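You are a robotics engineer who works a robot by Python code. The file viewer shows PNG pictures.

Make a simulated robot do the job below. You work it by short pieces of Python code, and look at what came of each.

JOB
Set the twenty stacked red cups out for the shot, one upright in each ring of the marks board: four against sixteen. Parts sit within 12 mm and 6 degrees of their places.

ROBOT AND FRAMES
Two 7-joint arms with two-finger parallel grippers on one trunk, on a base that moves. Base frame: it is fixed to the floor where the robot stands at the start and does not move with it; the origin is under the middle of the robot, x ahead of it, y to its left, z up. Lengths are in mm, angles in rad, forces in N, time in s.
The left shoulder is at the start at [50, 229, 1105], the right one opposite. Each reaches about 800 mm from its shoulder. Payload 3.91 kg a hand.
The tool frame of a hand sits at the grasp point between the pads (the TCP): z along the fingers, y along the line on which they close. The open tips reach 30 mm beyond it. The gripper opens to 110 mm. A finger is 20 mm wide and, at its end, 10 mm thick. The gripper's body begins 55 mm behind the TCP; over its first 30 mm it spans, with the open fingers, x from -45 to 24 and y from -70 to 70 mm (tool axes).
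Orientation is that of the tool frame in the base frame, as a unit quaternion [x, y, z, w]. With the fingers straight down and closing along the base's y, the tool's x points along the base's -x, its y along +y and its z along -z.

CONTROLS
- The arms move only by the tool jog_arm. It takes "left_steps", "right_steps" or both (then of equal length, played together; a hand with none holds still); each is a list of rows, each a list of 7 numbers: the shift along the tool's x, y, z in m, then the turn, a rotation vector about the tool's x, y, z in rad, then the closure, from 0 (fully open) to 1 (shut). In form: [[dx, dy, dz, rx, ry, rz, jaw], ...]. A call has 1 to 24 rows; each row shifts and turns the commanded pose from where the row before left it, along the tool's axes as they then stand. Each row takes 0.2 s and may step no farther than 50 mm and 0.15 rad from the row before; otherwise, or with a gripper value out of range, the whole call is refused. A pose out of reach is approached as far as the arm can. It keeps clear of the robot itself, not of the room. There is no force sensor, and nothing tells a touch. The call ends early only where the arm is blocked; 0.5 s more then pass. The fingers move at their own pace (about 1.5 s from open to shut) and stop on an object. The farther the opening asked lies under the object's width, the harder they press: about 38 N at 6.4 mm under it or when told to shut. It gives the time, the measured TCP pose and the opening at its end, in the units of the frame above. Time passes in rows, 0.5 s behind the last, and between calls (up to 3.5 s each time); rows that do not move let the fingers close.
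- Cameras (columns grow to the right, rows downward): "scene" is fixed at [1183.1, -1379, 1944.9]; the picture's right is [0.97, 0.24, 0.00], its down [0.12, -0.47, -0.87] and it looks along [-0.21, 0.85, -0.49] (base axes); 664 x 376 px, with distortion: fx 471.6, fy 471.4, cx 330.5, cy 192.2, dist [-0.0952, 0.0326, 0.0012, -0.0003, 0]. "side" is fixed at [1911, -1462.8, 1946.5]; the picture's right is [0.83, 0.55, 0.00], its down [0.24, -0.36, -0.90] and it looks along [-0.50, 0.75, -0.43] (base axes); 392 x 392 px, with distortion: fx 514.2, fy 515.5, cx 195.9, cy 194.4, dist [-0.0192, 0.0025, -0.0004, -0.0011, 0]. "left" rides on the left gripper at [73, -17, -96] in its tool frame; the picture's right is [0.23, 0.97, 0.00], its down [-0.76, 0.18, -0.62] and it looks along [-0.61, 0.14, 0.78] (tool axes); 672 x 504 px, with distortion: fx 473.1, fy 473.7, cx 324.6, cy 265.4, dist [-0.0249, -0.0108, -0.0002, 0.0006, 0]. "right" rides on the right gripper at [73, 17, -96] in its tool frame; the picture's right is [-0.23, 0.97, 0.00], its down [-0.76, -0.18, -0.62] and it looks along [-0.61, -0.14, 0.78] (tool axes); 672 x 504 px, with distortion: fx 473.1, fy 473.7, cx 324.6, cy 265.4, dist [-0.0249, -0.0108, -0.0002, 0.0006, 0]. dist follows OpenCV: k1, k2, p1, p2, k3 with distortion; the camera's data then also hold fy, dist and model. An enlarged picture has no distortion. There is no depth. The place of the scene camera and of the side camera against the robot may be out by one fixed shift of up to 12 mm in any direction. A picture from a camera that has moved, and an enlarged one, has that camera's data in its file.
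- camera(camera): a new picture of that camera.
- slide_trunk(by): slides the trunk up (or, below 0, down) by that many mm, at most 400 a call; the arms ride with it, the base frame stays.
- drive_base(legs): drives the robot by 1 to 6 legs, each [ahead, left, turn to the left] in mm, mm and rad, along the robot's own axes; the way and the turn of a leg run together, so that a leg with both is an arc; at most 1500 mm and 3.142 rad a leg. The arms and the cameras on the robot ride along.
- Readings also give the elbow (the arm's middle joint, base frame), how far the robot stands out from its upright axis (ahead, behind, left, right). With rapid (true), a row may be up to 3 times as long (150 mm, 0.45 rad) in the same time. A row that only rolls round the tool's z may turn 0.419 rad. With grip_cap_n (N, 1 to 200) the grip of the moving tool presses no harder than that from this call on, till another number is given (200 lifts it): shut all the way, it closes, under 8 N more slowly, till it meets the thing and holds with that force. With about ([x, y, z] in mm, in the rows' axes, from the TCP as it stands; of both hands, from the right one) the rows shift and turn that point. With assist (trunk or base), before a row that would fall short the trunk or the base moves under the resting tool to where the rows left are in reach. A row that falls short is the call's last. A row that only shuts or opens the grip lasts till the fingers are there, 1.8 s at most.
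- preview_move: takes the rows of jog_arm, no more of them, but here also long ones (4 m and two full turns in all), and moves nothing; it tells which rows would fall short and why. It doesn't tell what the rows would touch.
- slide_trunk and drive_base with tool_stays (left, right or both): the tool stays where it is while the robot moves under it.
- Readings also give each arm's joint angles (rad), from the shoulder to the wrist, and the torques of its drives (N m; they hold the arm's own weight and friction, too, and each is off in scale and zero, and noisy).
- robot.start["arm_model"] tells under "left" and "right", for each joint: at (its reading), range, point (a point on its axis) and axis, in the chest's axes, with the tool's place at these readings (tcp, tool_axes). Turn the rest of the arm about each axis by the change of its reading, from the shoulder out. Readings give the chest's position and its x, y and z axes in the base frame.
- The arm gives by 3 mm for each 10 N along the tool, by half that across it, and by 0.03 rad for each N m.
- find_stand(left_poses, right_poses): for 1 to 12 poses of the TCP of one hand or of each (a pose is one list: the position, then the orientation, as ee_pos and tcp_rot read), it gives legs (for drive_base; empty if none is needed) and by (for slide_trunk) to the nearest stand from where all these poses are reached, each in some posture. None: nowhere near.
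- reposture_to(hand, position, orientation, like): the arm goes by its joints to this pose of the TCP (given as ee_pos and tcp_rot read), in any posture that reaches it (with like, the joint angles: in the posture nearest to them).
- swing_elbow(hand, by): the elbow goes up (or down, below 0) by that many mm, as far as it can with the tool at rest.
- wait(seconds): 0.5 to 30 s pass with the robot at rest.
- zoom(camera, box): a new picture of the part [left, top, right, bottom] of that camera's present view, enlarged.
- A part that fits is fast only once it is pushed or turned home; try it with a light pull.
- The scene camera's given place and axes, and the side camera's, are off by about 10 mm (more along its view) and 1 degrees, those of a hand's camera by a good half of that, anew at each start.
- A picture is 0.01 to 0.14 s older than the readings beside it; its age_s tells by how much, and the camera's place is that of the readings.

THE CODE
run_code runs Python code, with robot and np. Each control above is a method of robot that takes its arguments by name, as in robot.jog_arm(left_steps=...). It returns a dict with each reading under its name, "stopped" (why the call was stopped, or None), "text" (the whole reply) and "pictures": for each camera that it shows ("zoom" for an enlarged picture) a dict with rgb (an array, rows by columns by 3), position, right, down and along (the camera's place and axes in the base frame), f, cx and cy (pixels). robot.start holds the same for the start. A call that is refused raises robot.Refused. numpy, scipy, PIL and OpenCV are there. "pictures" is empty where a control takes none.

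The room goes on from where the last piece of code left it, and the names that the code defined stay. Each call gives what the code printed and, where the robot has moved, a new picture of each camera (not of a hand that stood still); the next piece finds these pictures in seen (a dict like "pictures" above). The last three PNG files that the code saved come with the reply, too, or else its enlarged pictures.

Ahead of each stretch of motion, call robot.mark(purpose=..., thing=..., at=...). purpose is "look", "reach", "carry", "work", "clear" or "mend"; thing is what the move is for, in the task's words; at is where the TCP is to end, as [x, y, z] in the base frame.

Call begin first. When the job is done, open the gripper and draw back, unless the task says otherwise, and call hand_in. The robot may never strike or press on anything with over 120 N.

Request:
begin()

```text
The code runs in /workdir/runs/start0.
clock: 0.0
left_ee_pos: [359.6, 413.0, 1025.7]
left_tcp_rot: [0.001, 1.0, 0.0, 0.0]
left_opening: 109.9
left_joint angles: [1.063, 1.393, -0.632, 1.943, 1.651, -2.011, 0.525]
left_joint torques: [6.94, 5.11, 5.84, -0.13, 0.0, -0.07, 0.06]
left_elbow: [115.3, 529.9, 1086.9]
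right_ee_pos: [415.8, 26.7, 996.0]
right_tcp_rot: [0.0, 1.0, 0.0, 0.0]
right_opening: 110.1
right_joint angles: [1.759, 0.183, -1.532, 1.599, -1.384, 1.637, -1.716]
right_joint torques: [9.14, 0.74, 3.91, -1.48, 0.07, -0.05, -0.04]
right_elbow: [351.8, -263.8, 1161.5]
trunk travel left (down, up): [-325.0, 178.0]
robot x, y, heading: [-1.4, -1.7, -0.003]
stands out: [461.0, 295.0, 597.0, 318.0]
chest position: [0.5, 0.9, 1105.4]
chest axes: [[1.0, 0.0, 0.0], [0.0, 1.0, 0.0], [0.0, 0.0, 1.0]]
at 0 s; pictures: scene, right, left, side
```

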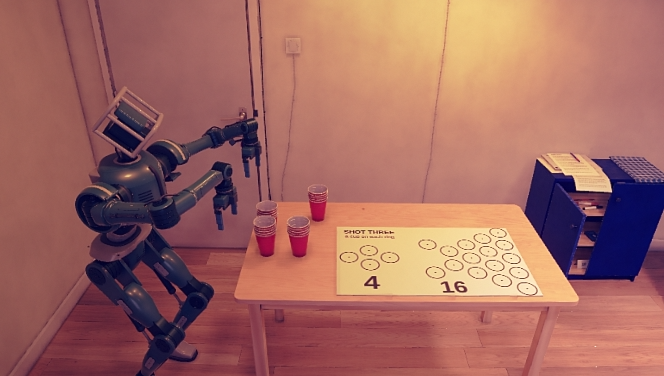

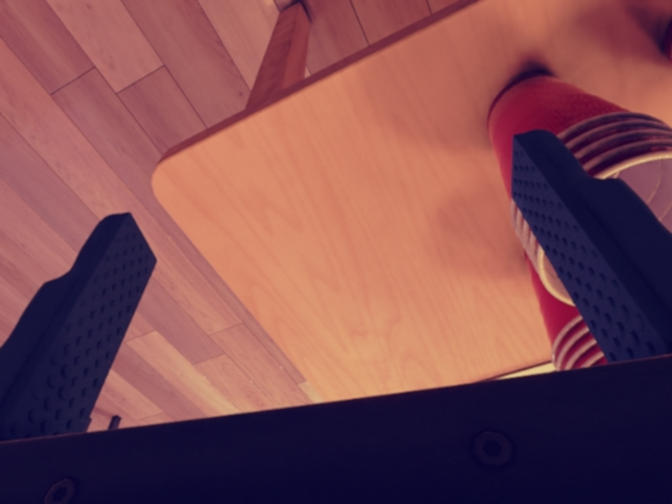

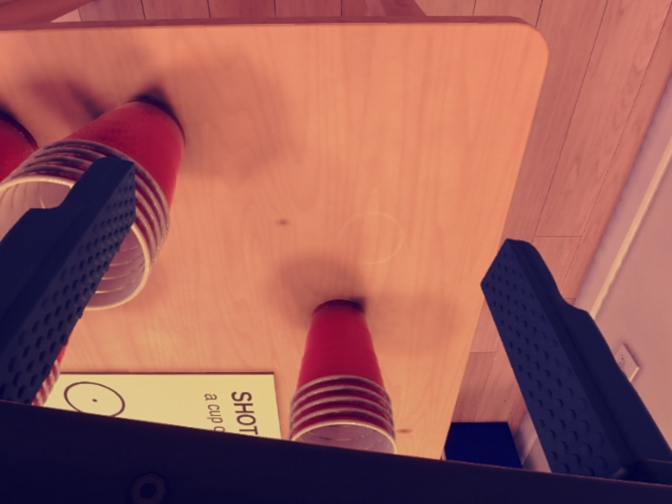

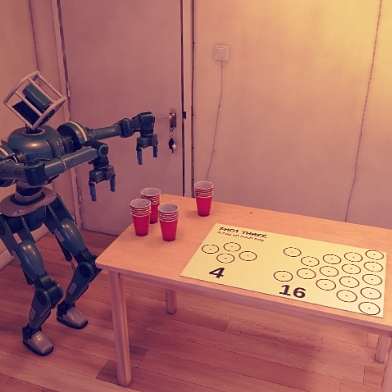

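```python
import json
s=robot.start
print(s.keys())
for k,v in s.items():
    if k not in('pictures','text'): print(k, v)
for k,p in s['pictures'].items():
    print(k,{a:(b if a!='rgb' else b.shape) for a,b in p.items()})
z1=robot.zoom(camera='scene',box=[240,170,350,270])
z2=robot.zoom(camera='scene',box=[325,210,555,310])
z3=robot.zoom(camera='side',box=[115,170,225,250])
print(z1['text'])
print({a:(b if a!='rgb' else b.shape) for a,b in z1['pictures']['zoom'].items()})
```

```text
dict_keys(['stopped', 'text', 'clock', 'left_ee_pos', 'left_tcp_rot', 'left_opening', 'left_joint angles', 'left_joint torques', 'left_elbow', 'right_ee_pos', 'right_tcp_rot', 'right_opening', 'right_joint angles', 'right_joint torques', 'right_elbow', 'trunk travel left (down, up)', 'robot x, y, heading', 'stands out', 'chest position', 'chest axes', 'pictures', 'arm_model'])
stopped None
clock 0.0
left_ee_pos [359.6, 413.0, 1025.7]
left_tcp_rot [0.001, 1.0, 0.0, 0.0]
left_opening 109.9
left_joint angles [1.063, 1.393, -0.632, 1.943, 1.651, -2.011, 0.525]
left_joint torques [6.94, 5.11, 5.84, -0.13, 0.0, -0.07, 0.06]
left_elbow [115.3, 529.9, 1086.9]
right_ee_pos [415.8, 26.7, 996.0]
right_tcp_rot [0.0, 1.0, 0.0, 0.0]
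right_opening 110.1
right_joint angles [1.759, 0.183, -1.532, 1.599, -1.384, 1.637, -1.716]
right_joint torques [9.14, 0.74, 3.91, -1.48, 0.07, -0.05, -0.04]
right_elbow [351.8, -263.8, 1161.5]
trunk travel left (down, up) [-325.0, 178.0]
robot x, y, heading [-1.4, -1.7, -0.003]
stands out [461.0, 295.0, 597.0, 318.0]
chest position [0.5, 0.9, 1105.4]
chest axes [[1.0, 0.0, 0.0], [0.0, 1.0, 0.0], [0.0, 0.0, 1.0]]
arm_model {'left': {'at': [1.06325, 1.39225, -0.63181, 1.94185, 1.65126, -2.0101, 0.52604], 'range': [[-1.15192, 2.96706], [-0.40143, 2.56563], [-2.56563, 2.56563], [0.03491, 2.51327], [-2.86234, 2.86234], [-2.00713, 2.00713], [-3.00197, 3.00197]], 'point': [[50.0, 164.6, 0.0], [50.0, 229.0, 0.0], [64.4, 320.5, -8.0], [116.1, 532.0, -18.3], [200.7, 505.9, 24.0], [360.3, 413.2, 110.7], [360.3, 413.2, 55.7]], 'axis': [[0.0, -1.0, 0.0], [0.4861, 0.0, 0.8739], [-0.1552, -0.9841, 0.0863], [0.4069, -0.1433, -0.9022], [-0.7827, 0.4546, -0.4252], [-0.5022, -0.8648, -0.0001], [0.0, -0.0001, 1.0]], 'slides': [False, False, False, False, False, False, False], 'tcp': [360.3, 413.2, -79.3], 'tool_axes': [[-1.0, 0.0001, 0.0], [0.0001, 1.0, 0.0001], [0.0, 0.0001, -1.0]]}, 'right': {'at': [1.75842, 0.18343, -1.53327, 1.59872, -1.3844, 1.6366, -1.71548], 'range': [[-1.15192, 2.96706], [-0.40143, 2.56563], [-2.56563, 2.56563], [0.03491, 2.51327], [-2.86234, 2.86234], [-2.00713, 2.00713], [-3.00197, 3.00197]], 'point': [[50.0, -164.6, 0.0], [50.0, -229.0, 0.0], [139.8, -246.0, 17.1], [352.9, -265.9, 58.3], [386.2, -174.2, 68.3], [415.8, 27.2, 81.7], [415.8, 27.2, 26.7]], 'axis': [[0.0, -1.0, 0.0], [0.1865, 0.0, -0.9825], [0.966, -0.1825, 0.1834], [-0.1931, -0.0369, 0.9805], [0.1451, 0.9872, 0.0657], [-0.9894, 0.1454, -0.0004], [0.0004, -0.0001, -1.0]], 'slides': [False, False, False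, False, False, False, False], 'tcp': [415.9, 27.1, -108.3], 'tool_axes': [[-1.0, 0.0012, -0.0004], [0.0012, 1.0, -0.0001], [0.0004, -0.0001, -1.0]]}}
scene {'position': array([ 1183.1, -1379. ,  1944.9]), 'right': array([0.9711, 0.2387, 0.    ]), 'down': array([ 0.116 , -0.4718, -0.874 ]), 'along': array([-0.2087,  0.8488, -0.4859]), 'f': 471.6, 'cx': 330.5, 'cy': 192.2, 'fy': 471.4, 'dist': array([-0.0952,  0.0326,  0.0012, -0.0003,  0.    ]), 'model': 'radial', 'age_s': 0.11, 'rgb': (376, 664, 3)}
right {'position': array([ 342.9,   43.8, 1092.6]), 'right': array([ 0.2275,  0.9738, -0.    ]), 'down': array([ 0.761 , -0.1779,  0.6238]), 'along': array([ 0.6075, -0.1419, -0.7815]), 'f': 473.1, 'cx': 324.6, 'cy': 265.4, 'fy': 473.7, 'dist': array([-0.0249, -0.0108, -0.0002,  0.0006,  0.    ]), 'model': 'radial', 'age_s': 0.111, 'rgb': (504, 672, 3)}
left {'position': array([ 287.8,  395.5, 1121.2]), 'right': array([-0.2267,  0.974 ,  0.    ]), 'down': array([0.7618, 0.1773, 0.623 ]), 'along': array([ 0.6067,  0.1413, -0.7823]), 'f': 473.1, 'cx': 324.6, 'cy': 265.4, 'fy': 473.7, 'dist': array([-0.0249, -0.0108, -0.0002,  0.0006,  0.    ]), 'model': 'radial', 'age_s': 0.124, 'rgb': (504, 672, 3)}
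side {'position': array([ 1911. , -1462.8,  1946.5]), 'right': array([0.8332, 0.5529, 0.    ]), 'down': array([ 0.2361, -0.3558, -0.9042]), 'along': array([-0.5   ,  0.7534, -0.427 ]), 'f': 514.2, 'cx': 195.9, 'cy': 194.4, 'fy': 515.5, 'dist': array([-0.0192,  0.0025, -0.0004, -0.0011,  0.    ]), 'model': 'radial', 'age_s': 0.11, 'rgb': (392, 392, 3)}
3.75 times; it has an f, cx and cy of its own
{'position': array([ 1183.1, -1379. ,  1944.9]), 'right': array([0.9711, 0.2387, 0.    ]), 'down': array([ 0.116 , -0.4718, -0.874 ]), 'along': array([-0.2087,  0.8488, -0.4859]), 'f': 1766.4, 'cx': 465.7, 'cy': 83.5, 'age_s': 0.11, 'rgb': (377, 664, 3)}
at 0 s; pictures: 002_zoom.png, 003_zoom.png, 004_zoom.png
```

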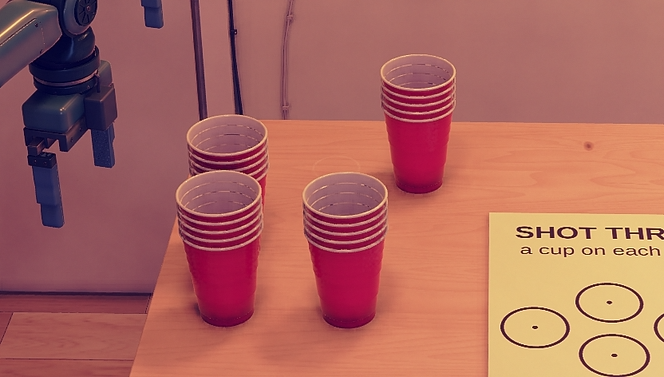

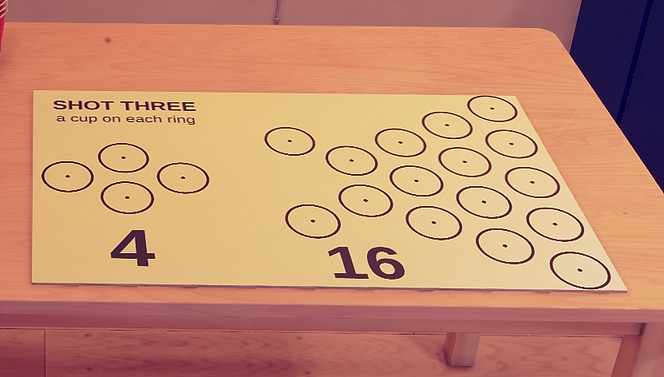

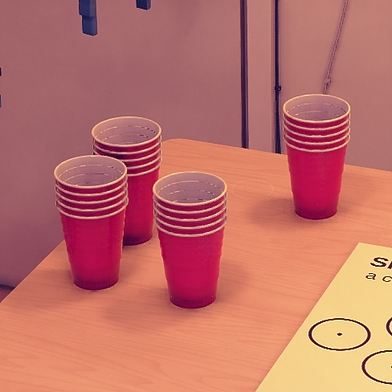

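```python
from PIL import Image
import cv2, os
def save(img,name,scale=1):
    im=Image.fromarray(np.asarray(img).astype(np.uint8))
    if scale!=1: im=im.resize((int(im.width*scale),int(im.height*scale)),Image.BICUBIC)
    im.save(name)
Z={}
def zm(cam,box,key):
    r=robot.zoom(camera=cam,box=box); p=r['pictures']['zoom']; Z[key]=p
    print(key,r['text'].split('\n')[0],p['f'],p['cx'],p['cy'],p['rgb'].shape)
    return p
a=zm('scene',[235,195,345,262],'sc_st1')
b=zm('scene',[260,175,370,237],'sc_st2')
c=zm('side',[120,180,186,246],'sd_st1')
save(a['rgb'],'a.png',2);save(b['rgb'],'b.png',2);save(c['rgb'],'c.png',3)
print(os.listdir('.'))
```

```text
sc_st1 5.59 times; it has an f, cx and cy of its own 2634.8 559.4 -15.6 (377, 664, 3)
sc_st2 6.02 times; it has an f, cx and cy of its own 2839.9 425.8 104.8 (377, 664, 3)
sd_st1 5.94 times; it has an f, cx and cy of its own 3054.7 450.9 85.7 (392, 392, 3)
['now.json', '.link', '.new', 'a.png', '.mark', 'c.png', '.shown', 'printed.txt', 'pics', 'b.png']
at 0 s; pictures: a.png, b.png, c.png
```

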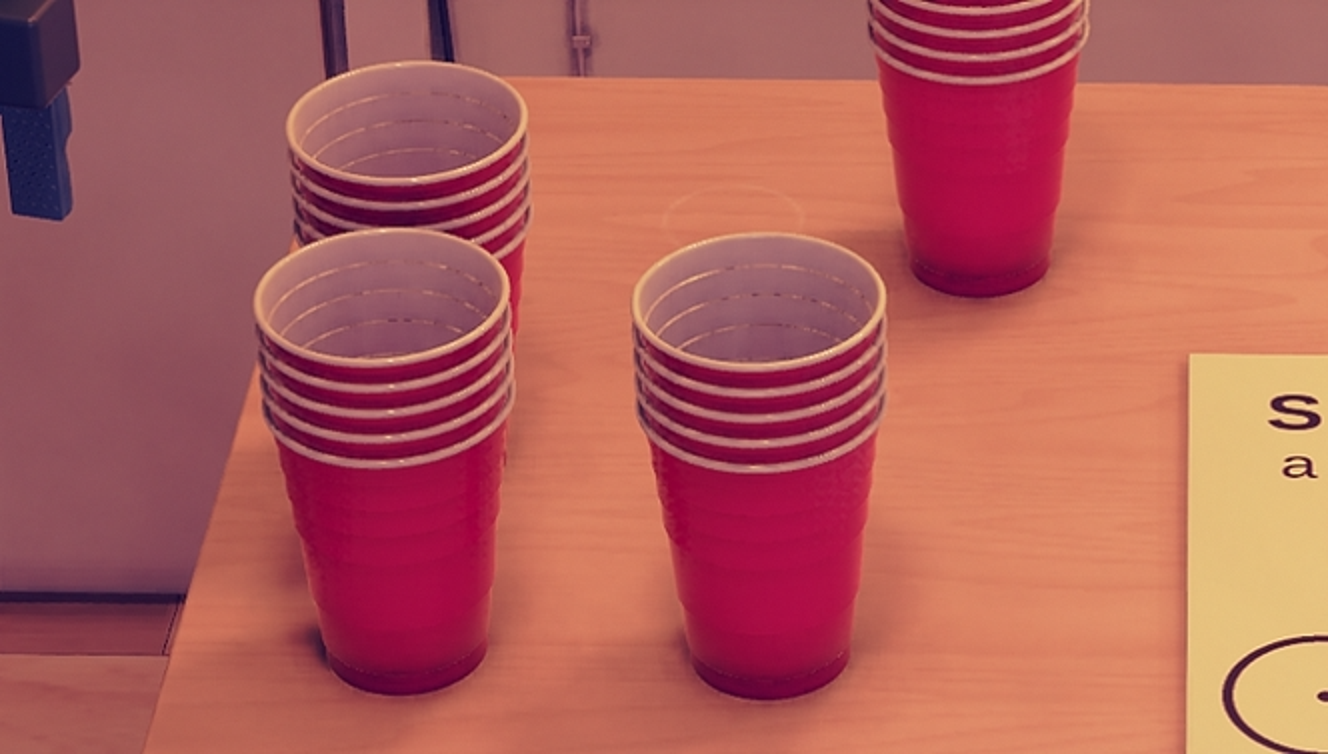

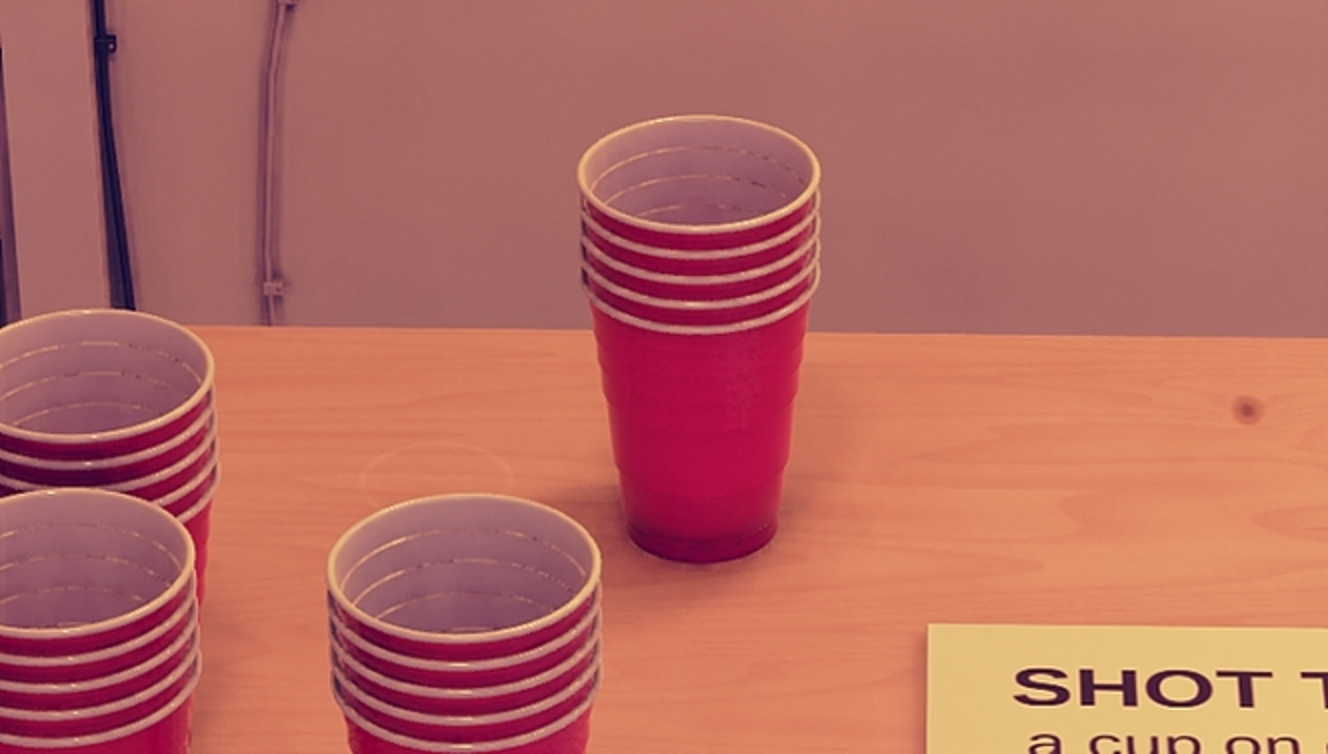

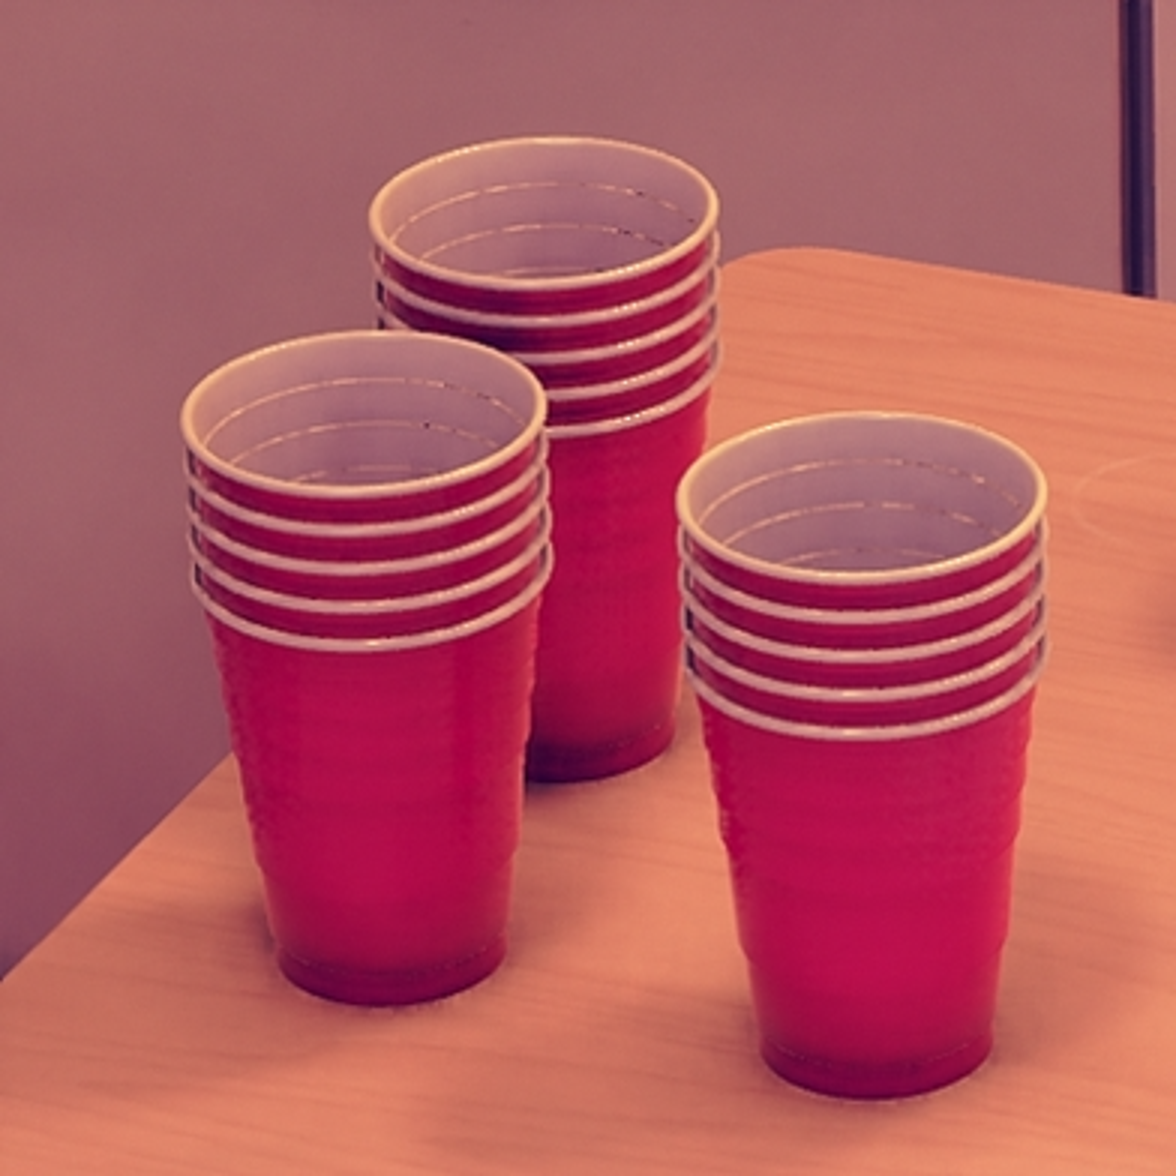

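```python
def Rof(p): 
    R=np.array([p['right'],p['down'],p['along']],float)
    U,_,Vt=np.linalg.svd(R); return U@Vt
def Kof(p): return np.array([[p['f'],0,p['cx']],[0,p.get('fy',p['f']),p['cy']],[0,0,1.]])
def norm_pt(p,u,v):
    if 'dist' in p:
        q=cv2.undistortPoints(np.array([[[u,v]]],float),Kof(p),np.array(p['dist'],float))[0,0]
    else: q=np.array([(u-p['cx'])/p['f'],(v-p['cy'])/p['f']])
    return np.array([q[0],q[1],1.])
def ray(p,u,v):
    d=Rof(p).T@norm_pt(p,u,v); return np.array(p['position'],float),d/np.linalg.norm(d)
def proj(p,X):
    X=np.atleast_2d(np.array(X,float))
    c=(X-p['position'])@Rof(p).T
    x=c[:,0]/c[:,2];y=c[:,1]/c[:,2]
    if 'dist' in p:
        k1,k2,p1,p2,k3=p['dist']; r2=x*x+y*y; g=1+k1*r2+k2*r2*r2+k3*r2**3
        x,y=x*g+2*p1*x*y+p2*(r2+2*x*x), y*g+p1*(r2+2*y*y)+2*p2*x*y
    return np.c_[p['f']*x+p['cx'],p.get('fy',p['f'])*y+p['cy']]
def onz(p,u,v,z):
    o,d=ray(p,u,v); return o+d*(z-o[2])/d[2]
def tri(rays):
    A=np.zeros((3,3));b=np.zeros(3)
    for o,d in rays:
        M=np.eye(3)-np.outer(d,d);A+=M;b+=M@o
    X=np.linalg.solve(A,b)
    return X,[np.linalg.norm(np.cross(X-o,d)) for o,d in rays]
a=zm('scene',[330,222,440,302],'sc_b1')
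b=zm('scene',[415,222,550,302],'sc_b2')
c=zm('side',[175,210,285,300],'sd_b1')
d=zm('side',[265,228,392,330],'sd_b2')
save(np.vstack([a['rgb'],b['rgb']]),'a.png',2);save(np.hstack([c['rgb'],d['rgb']]),'b.png',2)
```

```text
sc_b1 4.65 times; it has an f, cx and cy of its own 2192.9 76.0 -139.0 (377, 664, 3)
sc_b2 4.56 times; it has an f, cx and cy of its own 2151.5 -374.7 -136.3 (377, 664, 3)
sd_b1 3.56 times; it has an f, cx and cy of its own 1828.7 74.4 -19.5 (392, 392, 3)
sd_b2 3.06 times; it has an f, cx and cy of its own 1574.3 -211.9 -63.6 (392, 392, 3)
at 0 s; pictures: a.png, b.png
```

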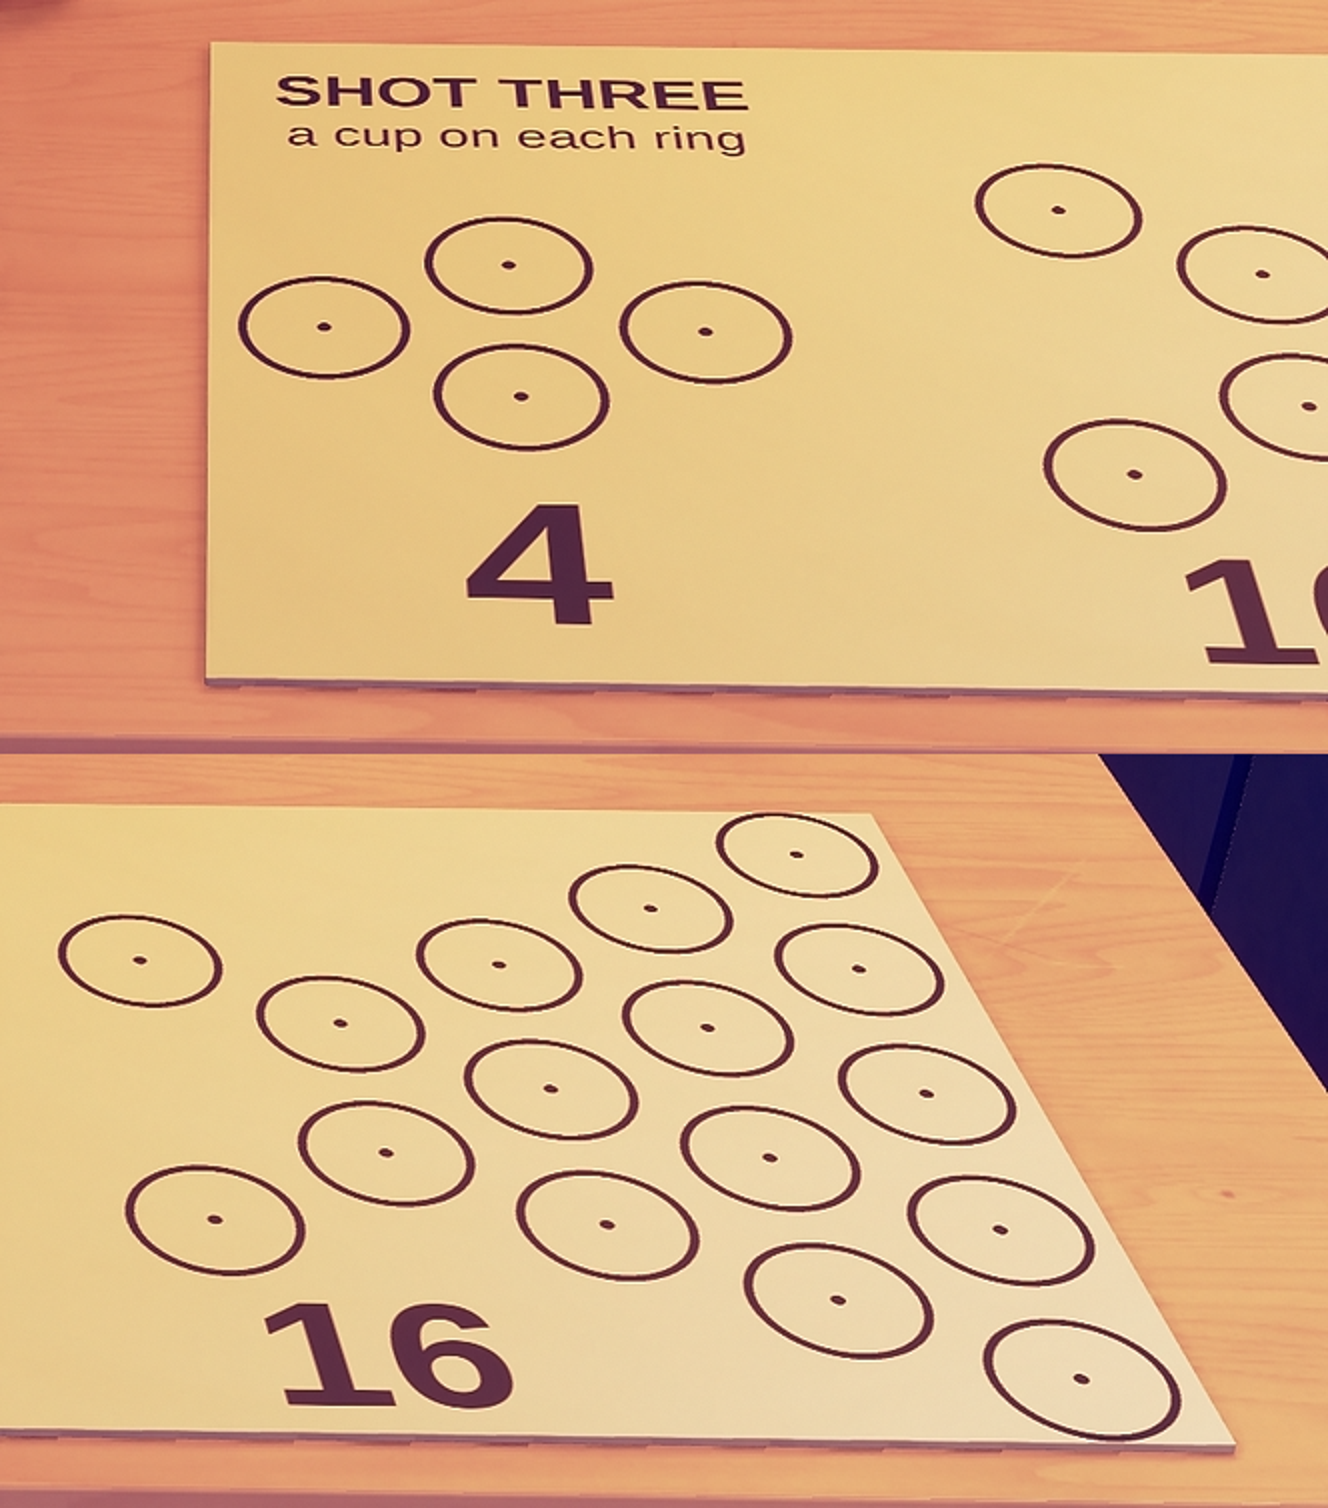

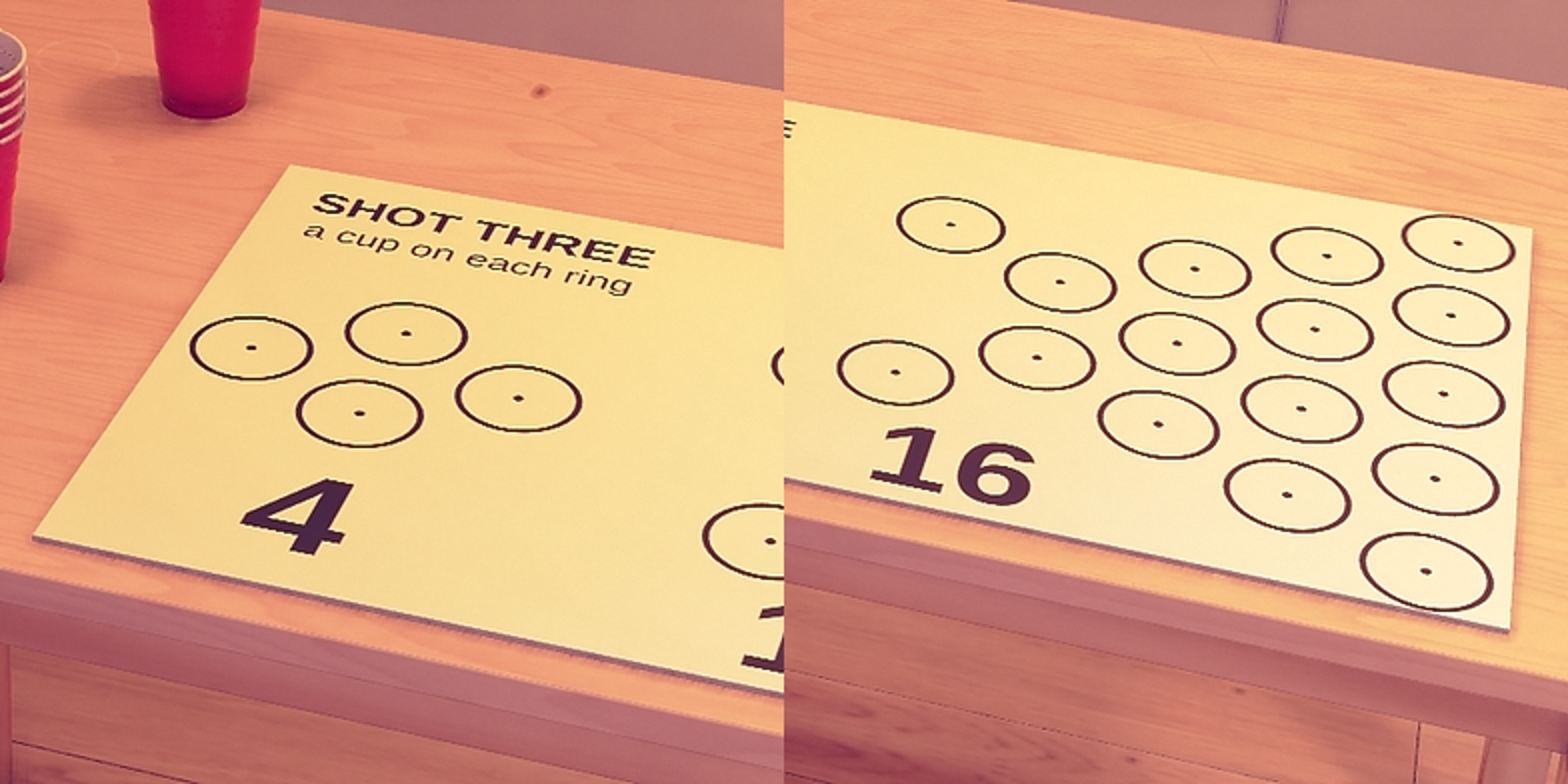

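```python
def dot(p,u,v,w=5):
    g=p['rgb'].astype(float)[...,1]
    for _ in range(2):
        iu,iv=int(round(u)),int(round(v))
        sub=g[iv-w:iv+w+1,iu-w:iu+w+1]
        bg=np.median(sub); m=np.clip(bg-sub-0.2*(bg-sub.min()),0,None)
        yy,xx=np.mgrid[iv-w:iv+w+1,iu-w:iu+w+1]
        u,v=(m*xx).sum()/m.sum(),(m*yy).sum()/m.sum()
    return u,v
sc={'A0':('sc_b1',324,327),'A1':('sc_b1',508,265),'A2':('sc_b1',521,397),'A3':('sc_b1',705,331)}
l2=[(140,960),(215,1220),(340,1023),(386,1153),(499,965),(550,1088),(607,1224),(650,908),(707,1027),(770,1157),(838,1300),(796,854),(858,969),(926,1094),(1000,1230),(1081,1378)]
for i,(u,v) in enumerate(l2): sc['B%d'%i]=('sc_b2',u,v-754)
sd={'A0':('sd_b1',251,348),'A1':('sd_b1',406,333),'A2':('sd_b1',359,413),'A3':('sd_b1',518,398)}
l2=[(950,224),(895,372),(1060,282),(1037,357),(1194,269),(1177,343),(1158,424),(1327,256),(1314,329),(1301,409),(1286,495),(1458,243),(1451,315),(1443,394),(1435,479),(1426,571)]
for i,(u,v) in enumerate(l2): sd['B%d'%i]=('sd_b2',u-784,v)
OBS=[] # (cam, picture, name, u, v)
P0={}
for k in sc:
    rs=[]
    for cam,D in(('scene',sc),('side',sd)):
        z,u,v=D[k]; u,v=dot(Z[z],u/2-.25,v/2-.25); OBS.append((cam,Z[z],k,u,v)); rs.append(ray(Z[z],u,v))
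    X,e=tri(rs);P0[k]=X;print(k,X.round(1),np.round(e,1))
tops={'S1':((382,297),(364,413)),'S2':((759,301),(863,498)),'S3':((407,122),(545,214))}
for k,(a,b) in tops.items():
    print(k,tri([ray(Z['sc_st1'],a[0]/2,a[1]/2),ray(Z['sd_st1'],b[0]/3,b[1]/3)]))
print('S4',tri([ray(Z['sc_st2'],699/2,173/2),ray(z3['pictures']['zoom'],317,108)]))
ps=s['pictures']['scene']
for uv in [(235,298),(579,300),(520,204),(268,201)]: print(uv,onz(ps,*uv,np.mean([P0[k][2] for k in P0])-3).round())
```

```text
A0 [875.6 206.1 743.9] [8.4 8.4]
A1 [949.1 271.9 745.1] [8.9 8.9]
A2 [970.9 177.5 743.8] [8.7 8.7]
A3 [1044.4  243.3  745. ] [9.1 9.1]
B0 [1193.8  374.4  748.3] [10. 10.]
B1 [1238.4  185.2  746.5] [9.7 9.7]
B2 [1288.5  345.3  748.6] [10.3 10.3]
B3 [1310.9  250.9  747.7] [10. 10.]
B4 [1361.2  410.9  749.6] [10.6 10.6]
B5 [1383.6  316.3  749.1] [10.5 10.5]
B6 [1406.1  221.9  748. ] [10.3 10.3]
B7 [1433.3  475.7  751. ] [11.1 11.1]
B8 [1455.8  381.8  750.1] [10.9 10.9]
B9 [1478.2  286.5  749.9] [10.7 10.7]
B10 [1500.8  192.   749. ] [10.5 10.5]
B11 [1505.5  540.9  752. ] [11.5 11.5]
B12 [1528.1  446.8  751.3] [11.2 11.2]
B13 [1550.6  352.2  750.8] [11.1 11.1]
B14 [1573.2  257.4  750.3] [10.9 10.9]
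B15 [1595.8  162.5  749.8] [10.7 10.7]
S1 (array([525.32261636, 159.29217862, 895.32604576]), [np.float64(6.516443119373224), np.float64(6.5164431193730525)])
S2 (array([661.48354441, 191.04587091, 895.04192142]), [np.float64(6.855314911442923), np.float64(6.855314911442681)])
S3 (array([489.65384861, 280.42397145, 895.68226642]), [np.float64(6.457777154553265), np.float64(6.45777715455289)])
S4 (array([667.62864991, 477.90966758, 899.40061022]), [np.float64(8.161738682714349), np.float64(8.161738682714402)])
(235, 298) [ 515. -162.  745.]
(579, 300) [1783.  126.  745.]
(520, 204) [1633.  827.  745.]
(268, 201) [382. 551. 745.]
at 0 s; pictures: none, as the robot has not moved
```

```python
a=zm('scene',[195,125,305,220],'sc_gr')
b=zm('side',[80,115,170,205],'sd_gr')
c=zm('scene',[60,80,330,376],'sc_body')
save(a['rgb'],'a.png',2.5);save(b['rgb'],'b.png',3);save(c['rgb'],'c.png',2)
for nm,p in(('sc',a),('sd',b)):
    for h in('left','right'):
        t=np.array(s[h+'_ee_pos'])
        print(nm,h,(proj(p,[t+[0,60,-30],t+[0,-60,-30]])*(2.5 if nm=='sc' else 3)).round())
```

```text
sc_gr 3.93 times; it has an f, cx and cy of its own 1852.4 650.8 266.8 (377, 664, 3)
sd_gr 4.35 times; it has an f, cx and cy of its own 2236.8 504.4 345.3 (392, 392, 3)
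sc_body 1.22 times; it has an f, cx and cy of its own 577.6 440.9 142.5 (377, 664, 3)
sc left [[876. 374.]
 [777. 484.]]
sc right [[ 653.  852.]
 [ 523. 1010.]]
sd left [[948. 539.]
 [754. 634.]]
sd right [[ 395.  985.]
 [ 151. 1111.]]
at 0 s; pictures: a.png, b.png, c.png
```

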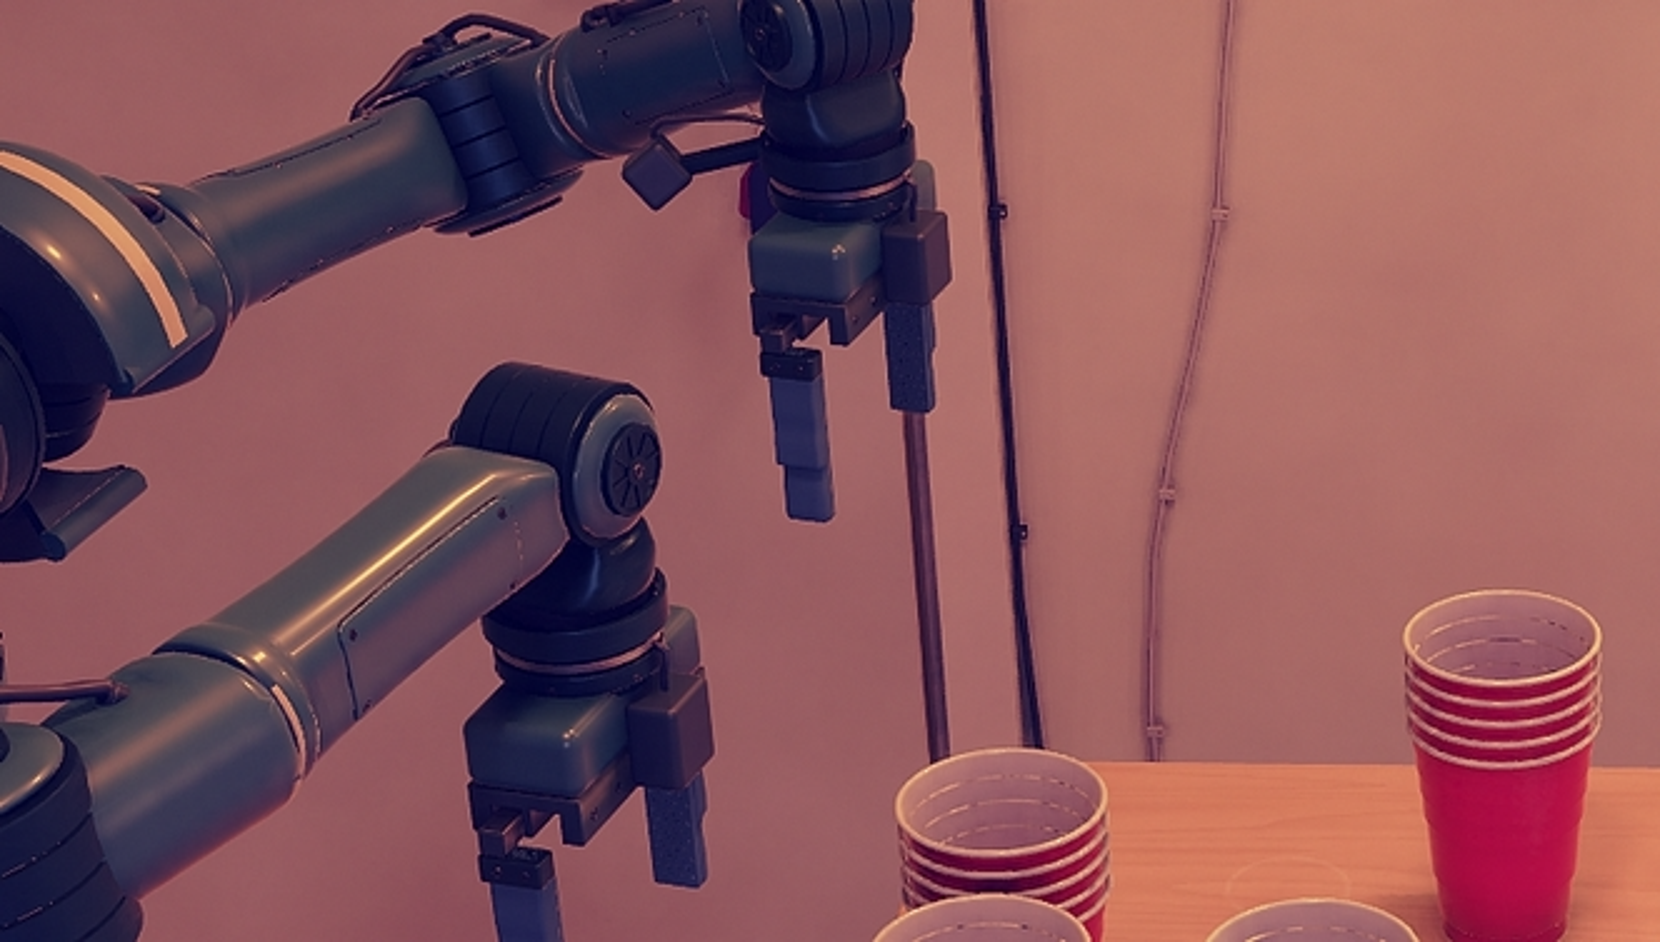

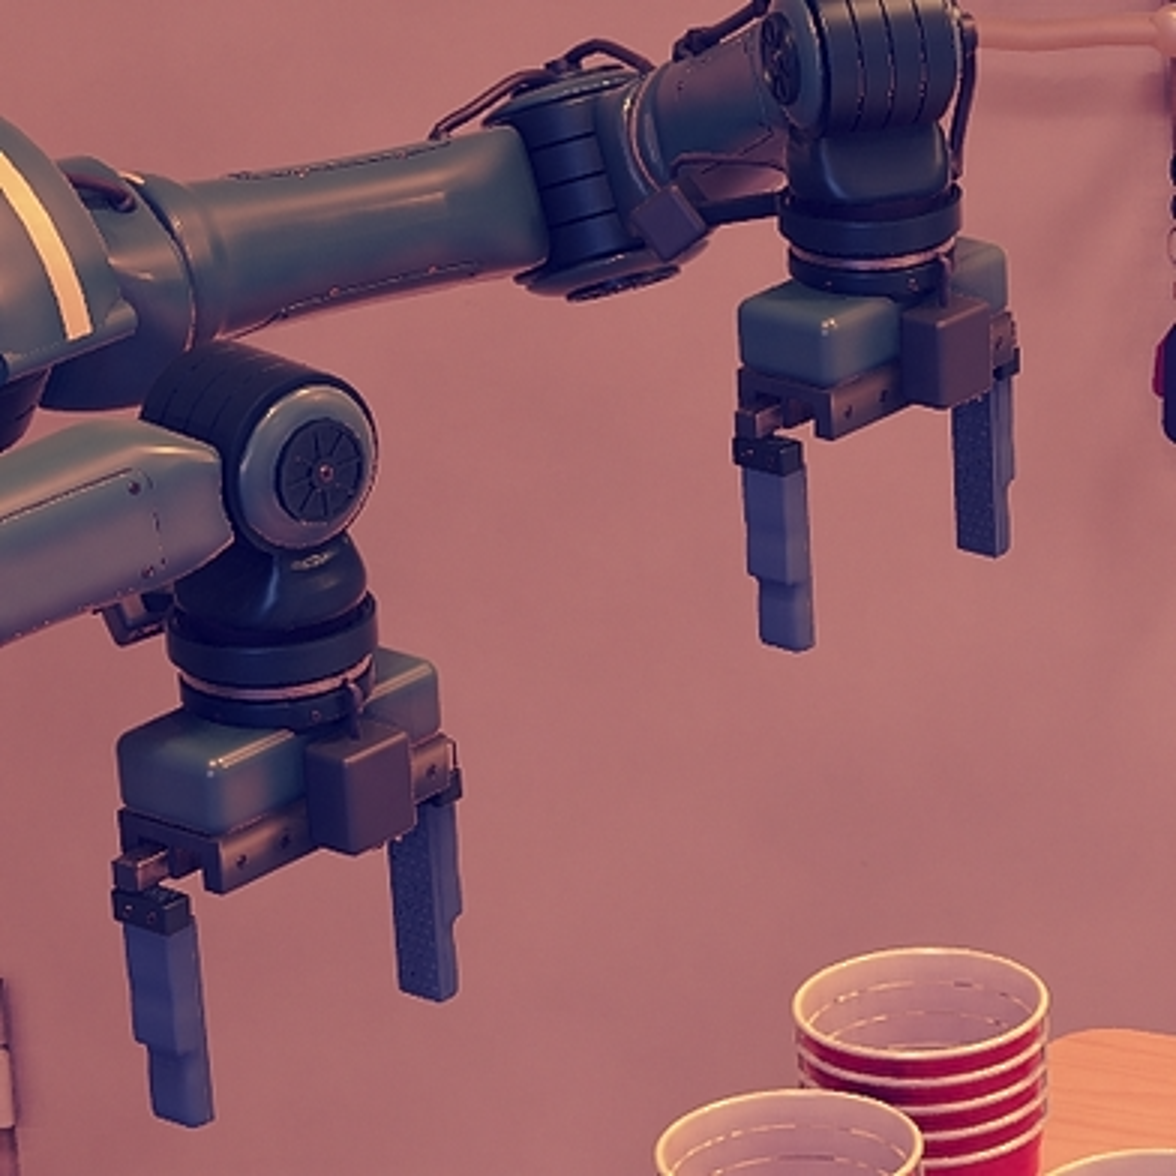

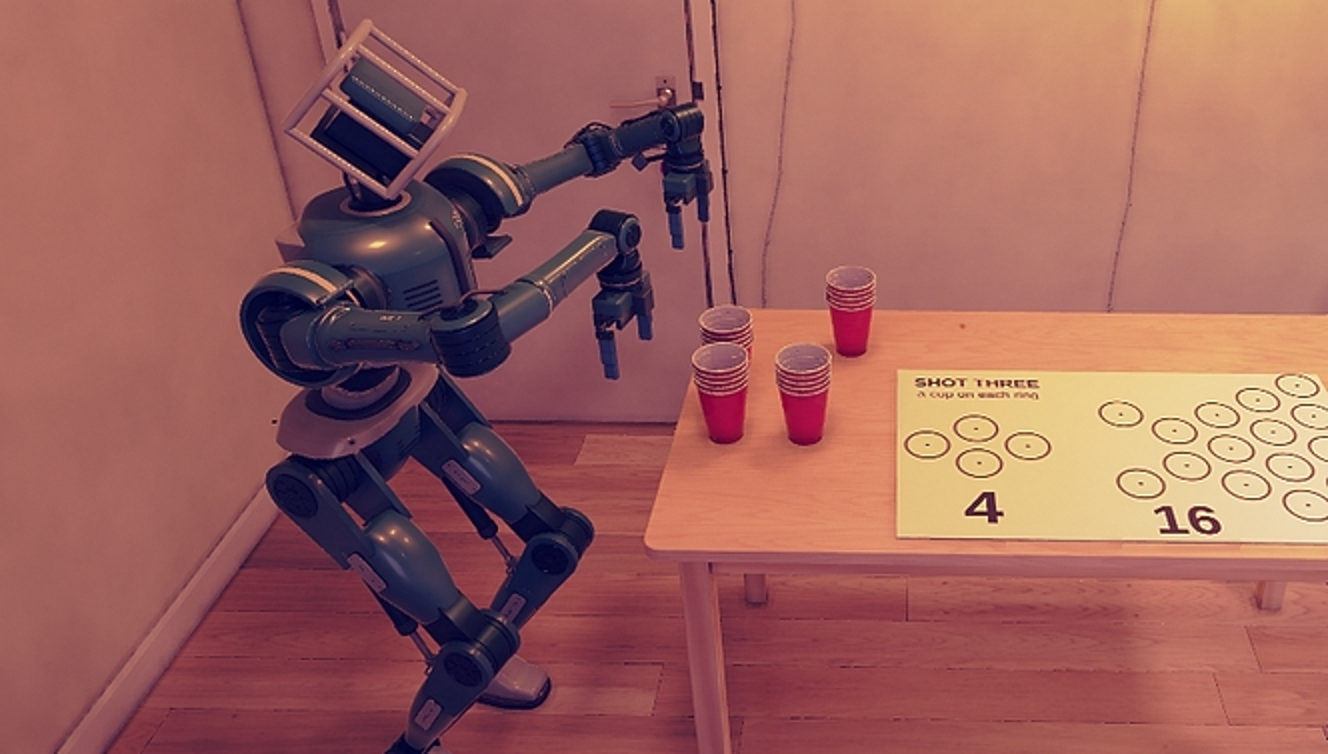

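```python
a=zm('left',[30,280,470,470],'L0a')
b=zm('left',[0,0,672,504],'L0')
c=zm('right',[0,0,672,504],'R0')
save(a['rgb'],'a.png',2);save(b['rgb'],'b.png',2);save(c['rgb'],'c.png',2)
print({k:v for k,v in b.items() if k!='rgb'})
```

```text
L0a 1.50 times; it has an f, cx and cy of its own 711.0 451.8 93.5 (506, 672, 3)
L0 0.97 times; it has an f, cx and cy of its own 459.1 324.5 266.0 (506, 672, 3)
R0 0.97 times; it has an f, cx and cy of its own 459.1 324.5 266.0 (506, 672, 3)
{'position': array([ 287.8,  395.5, 1121.2]), 'right': array([-0.2267,  0.974 ,  0.    ]), 'down': array([0.7618, 0.1773, 0.623 ]), 'along': array([ 0.6067,  0.1413, -0.7823]), 'f': 459.1, 'cx': 324.5, 'cy': 266.0, 'age_s': 0.124}
at 0 s; pictures: a.png, b.png, c.png
```

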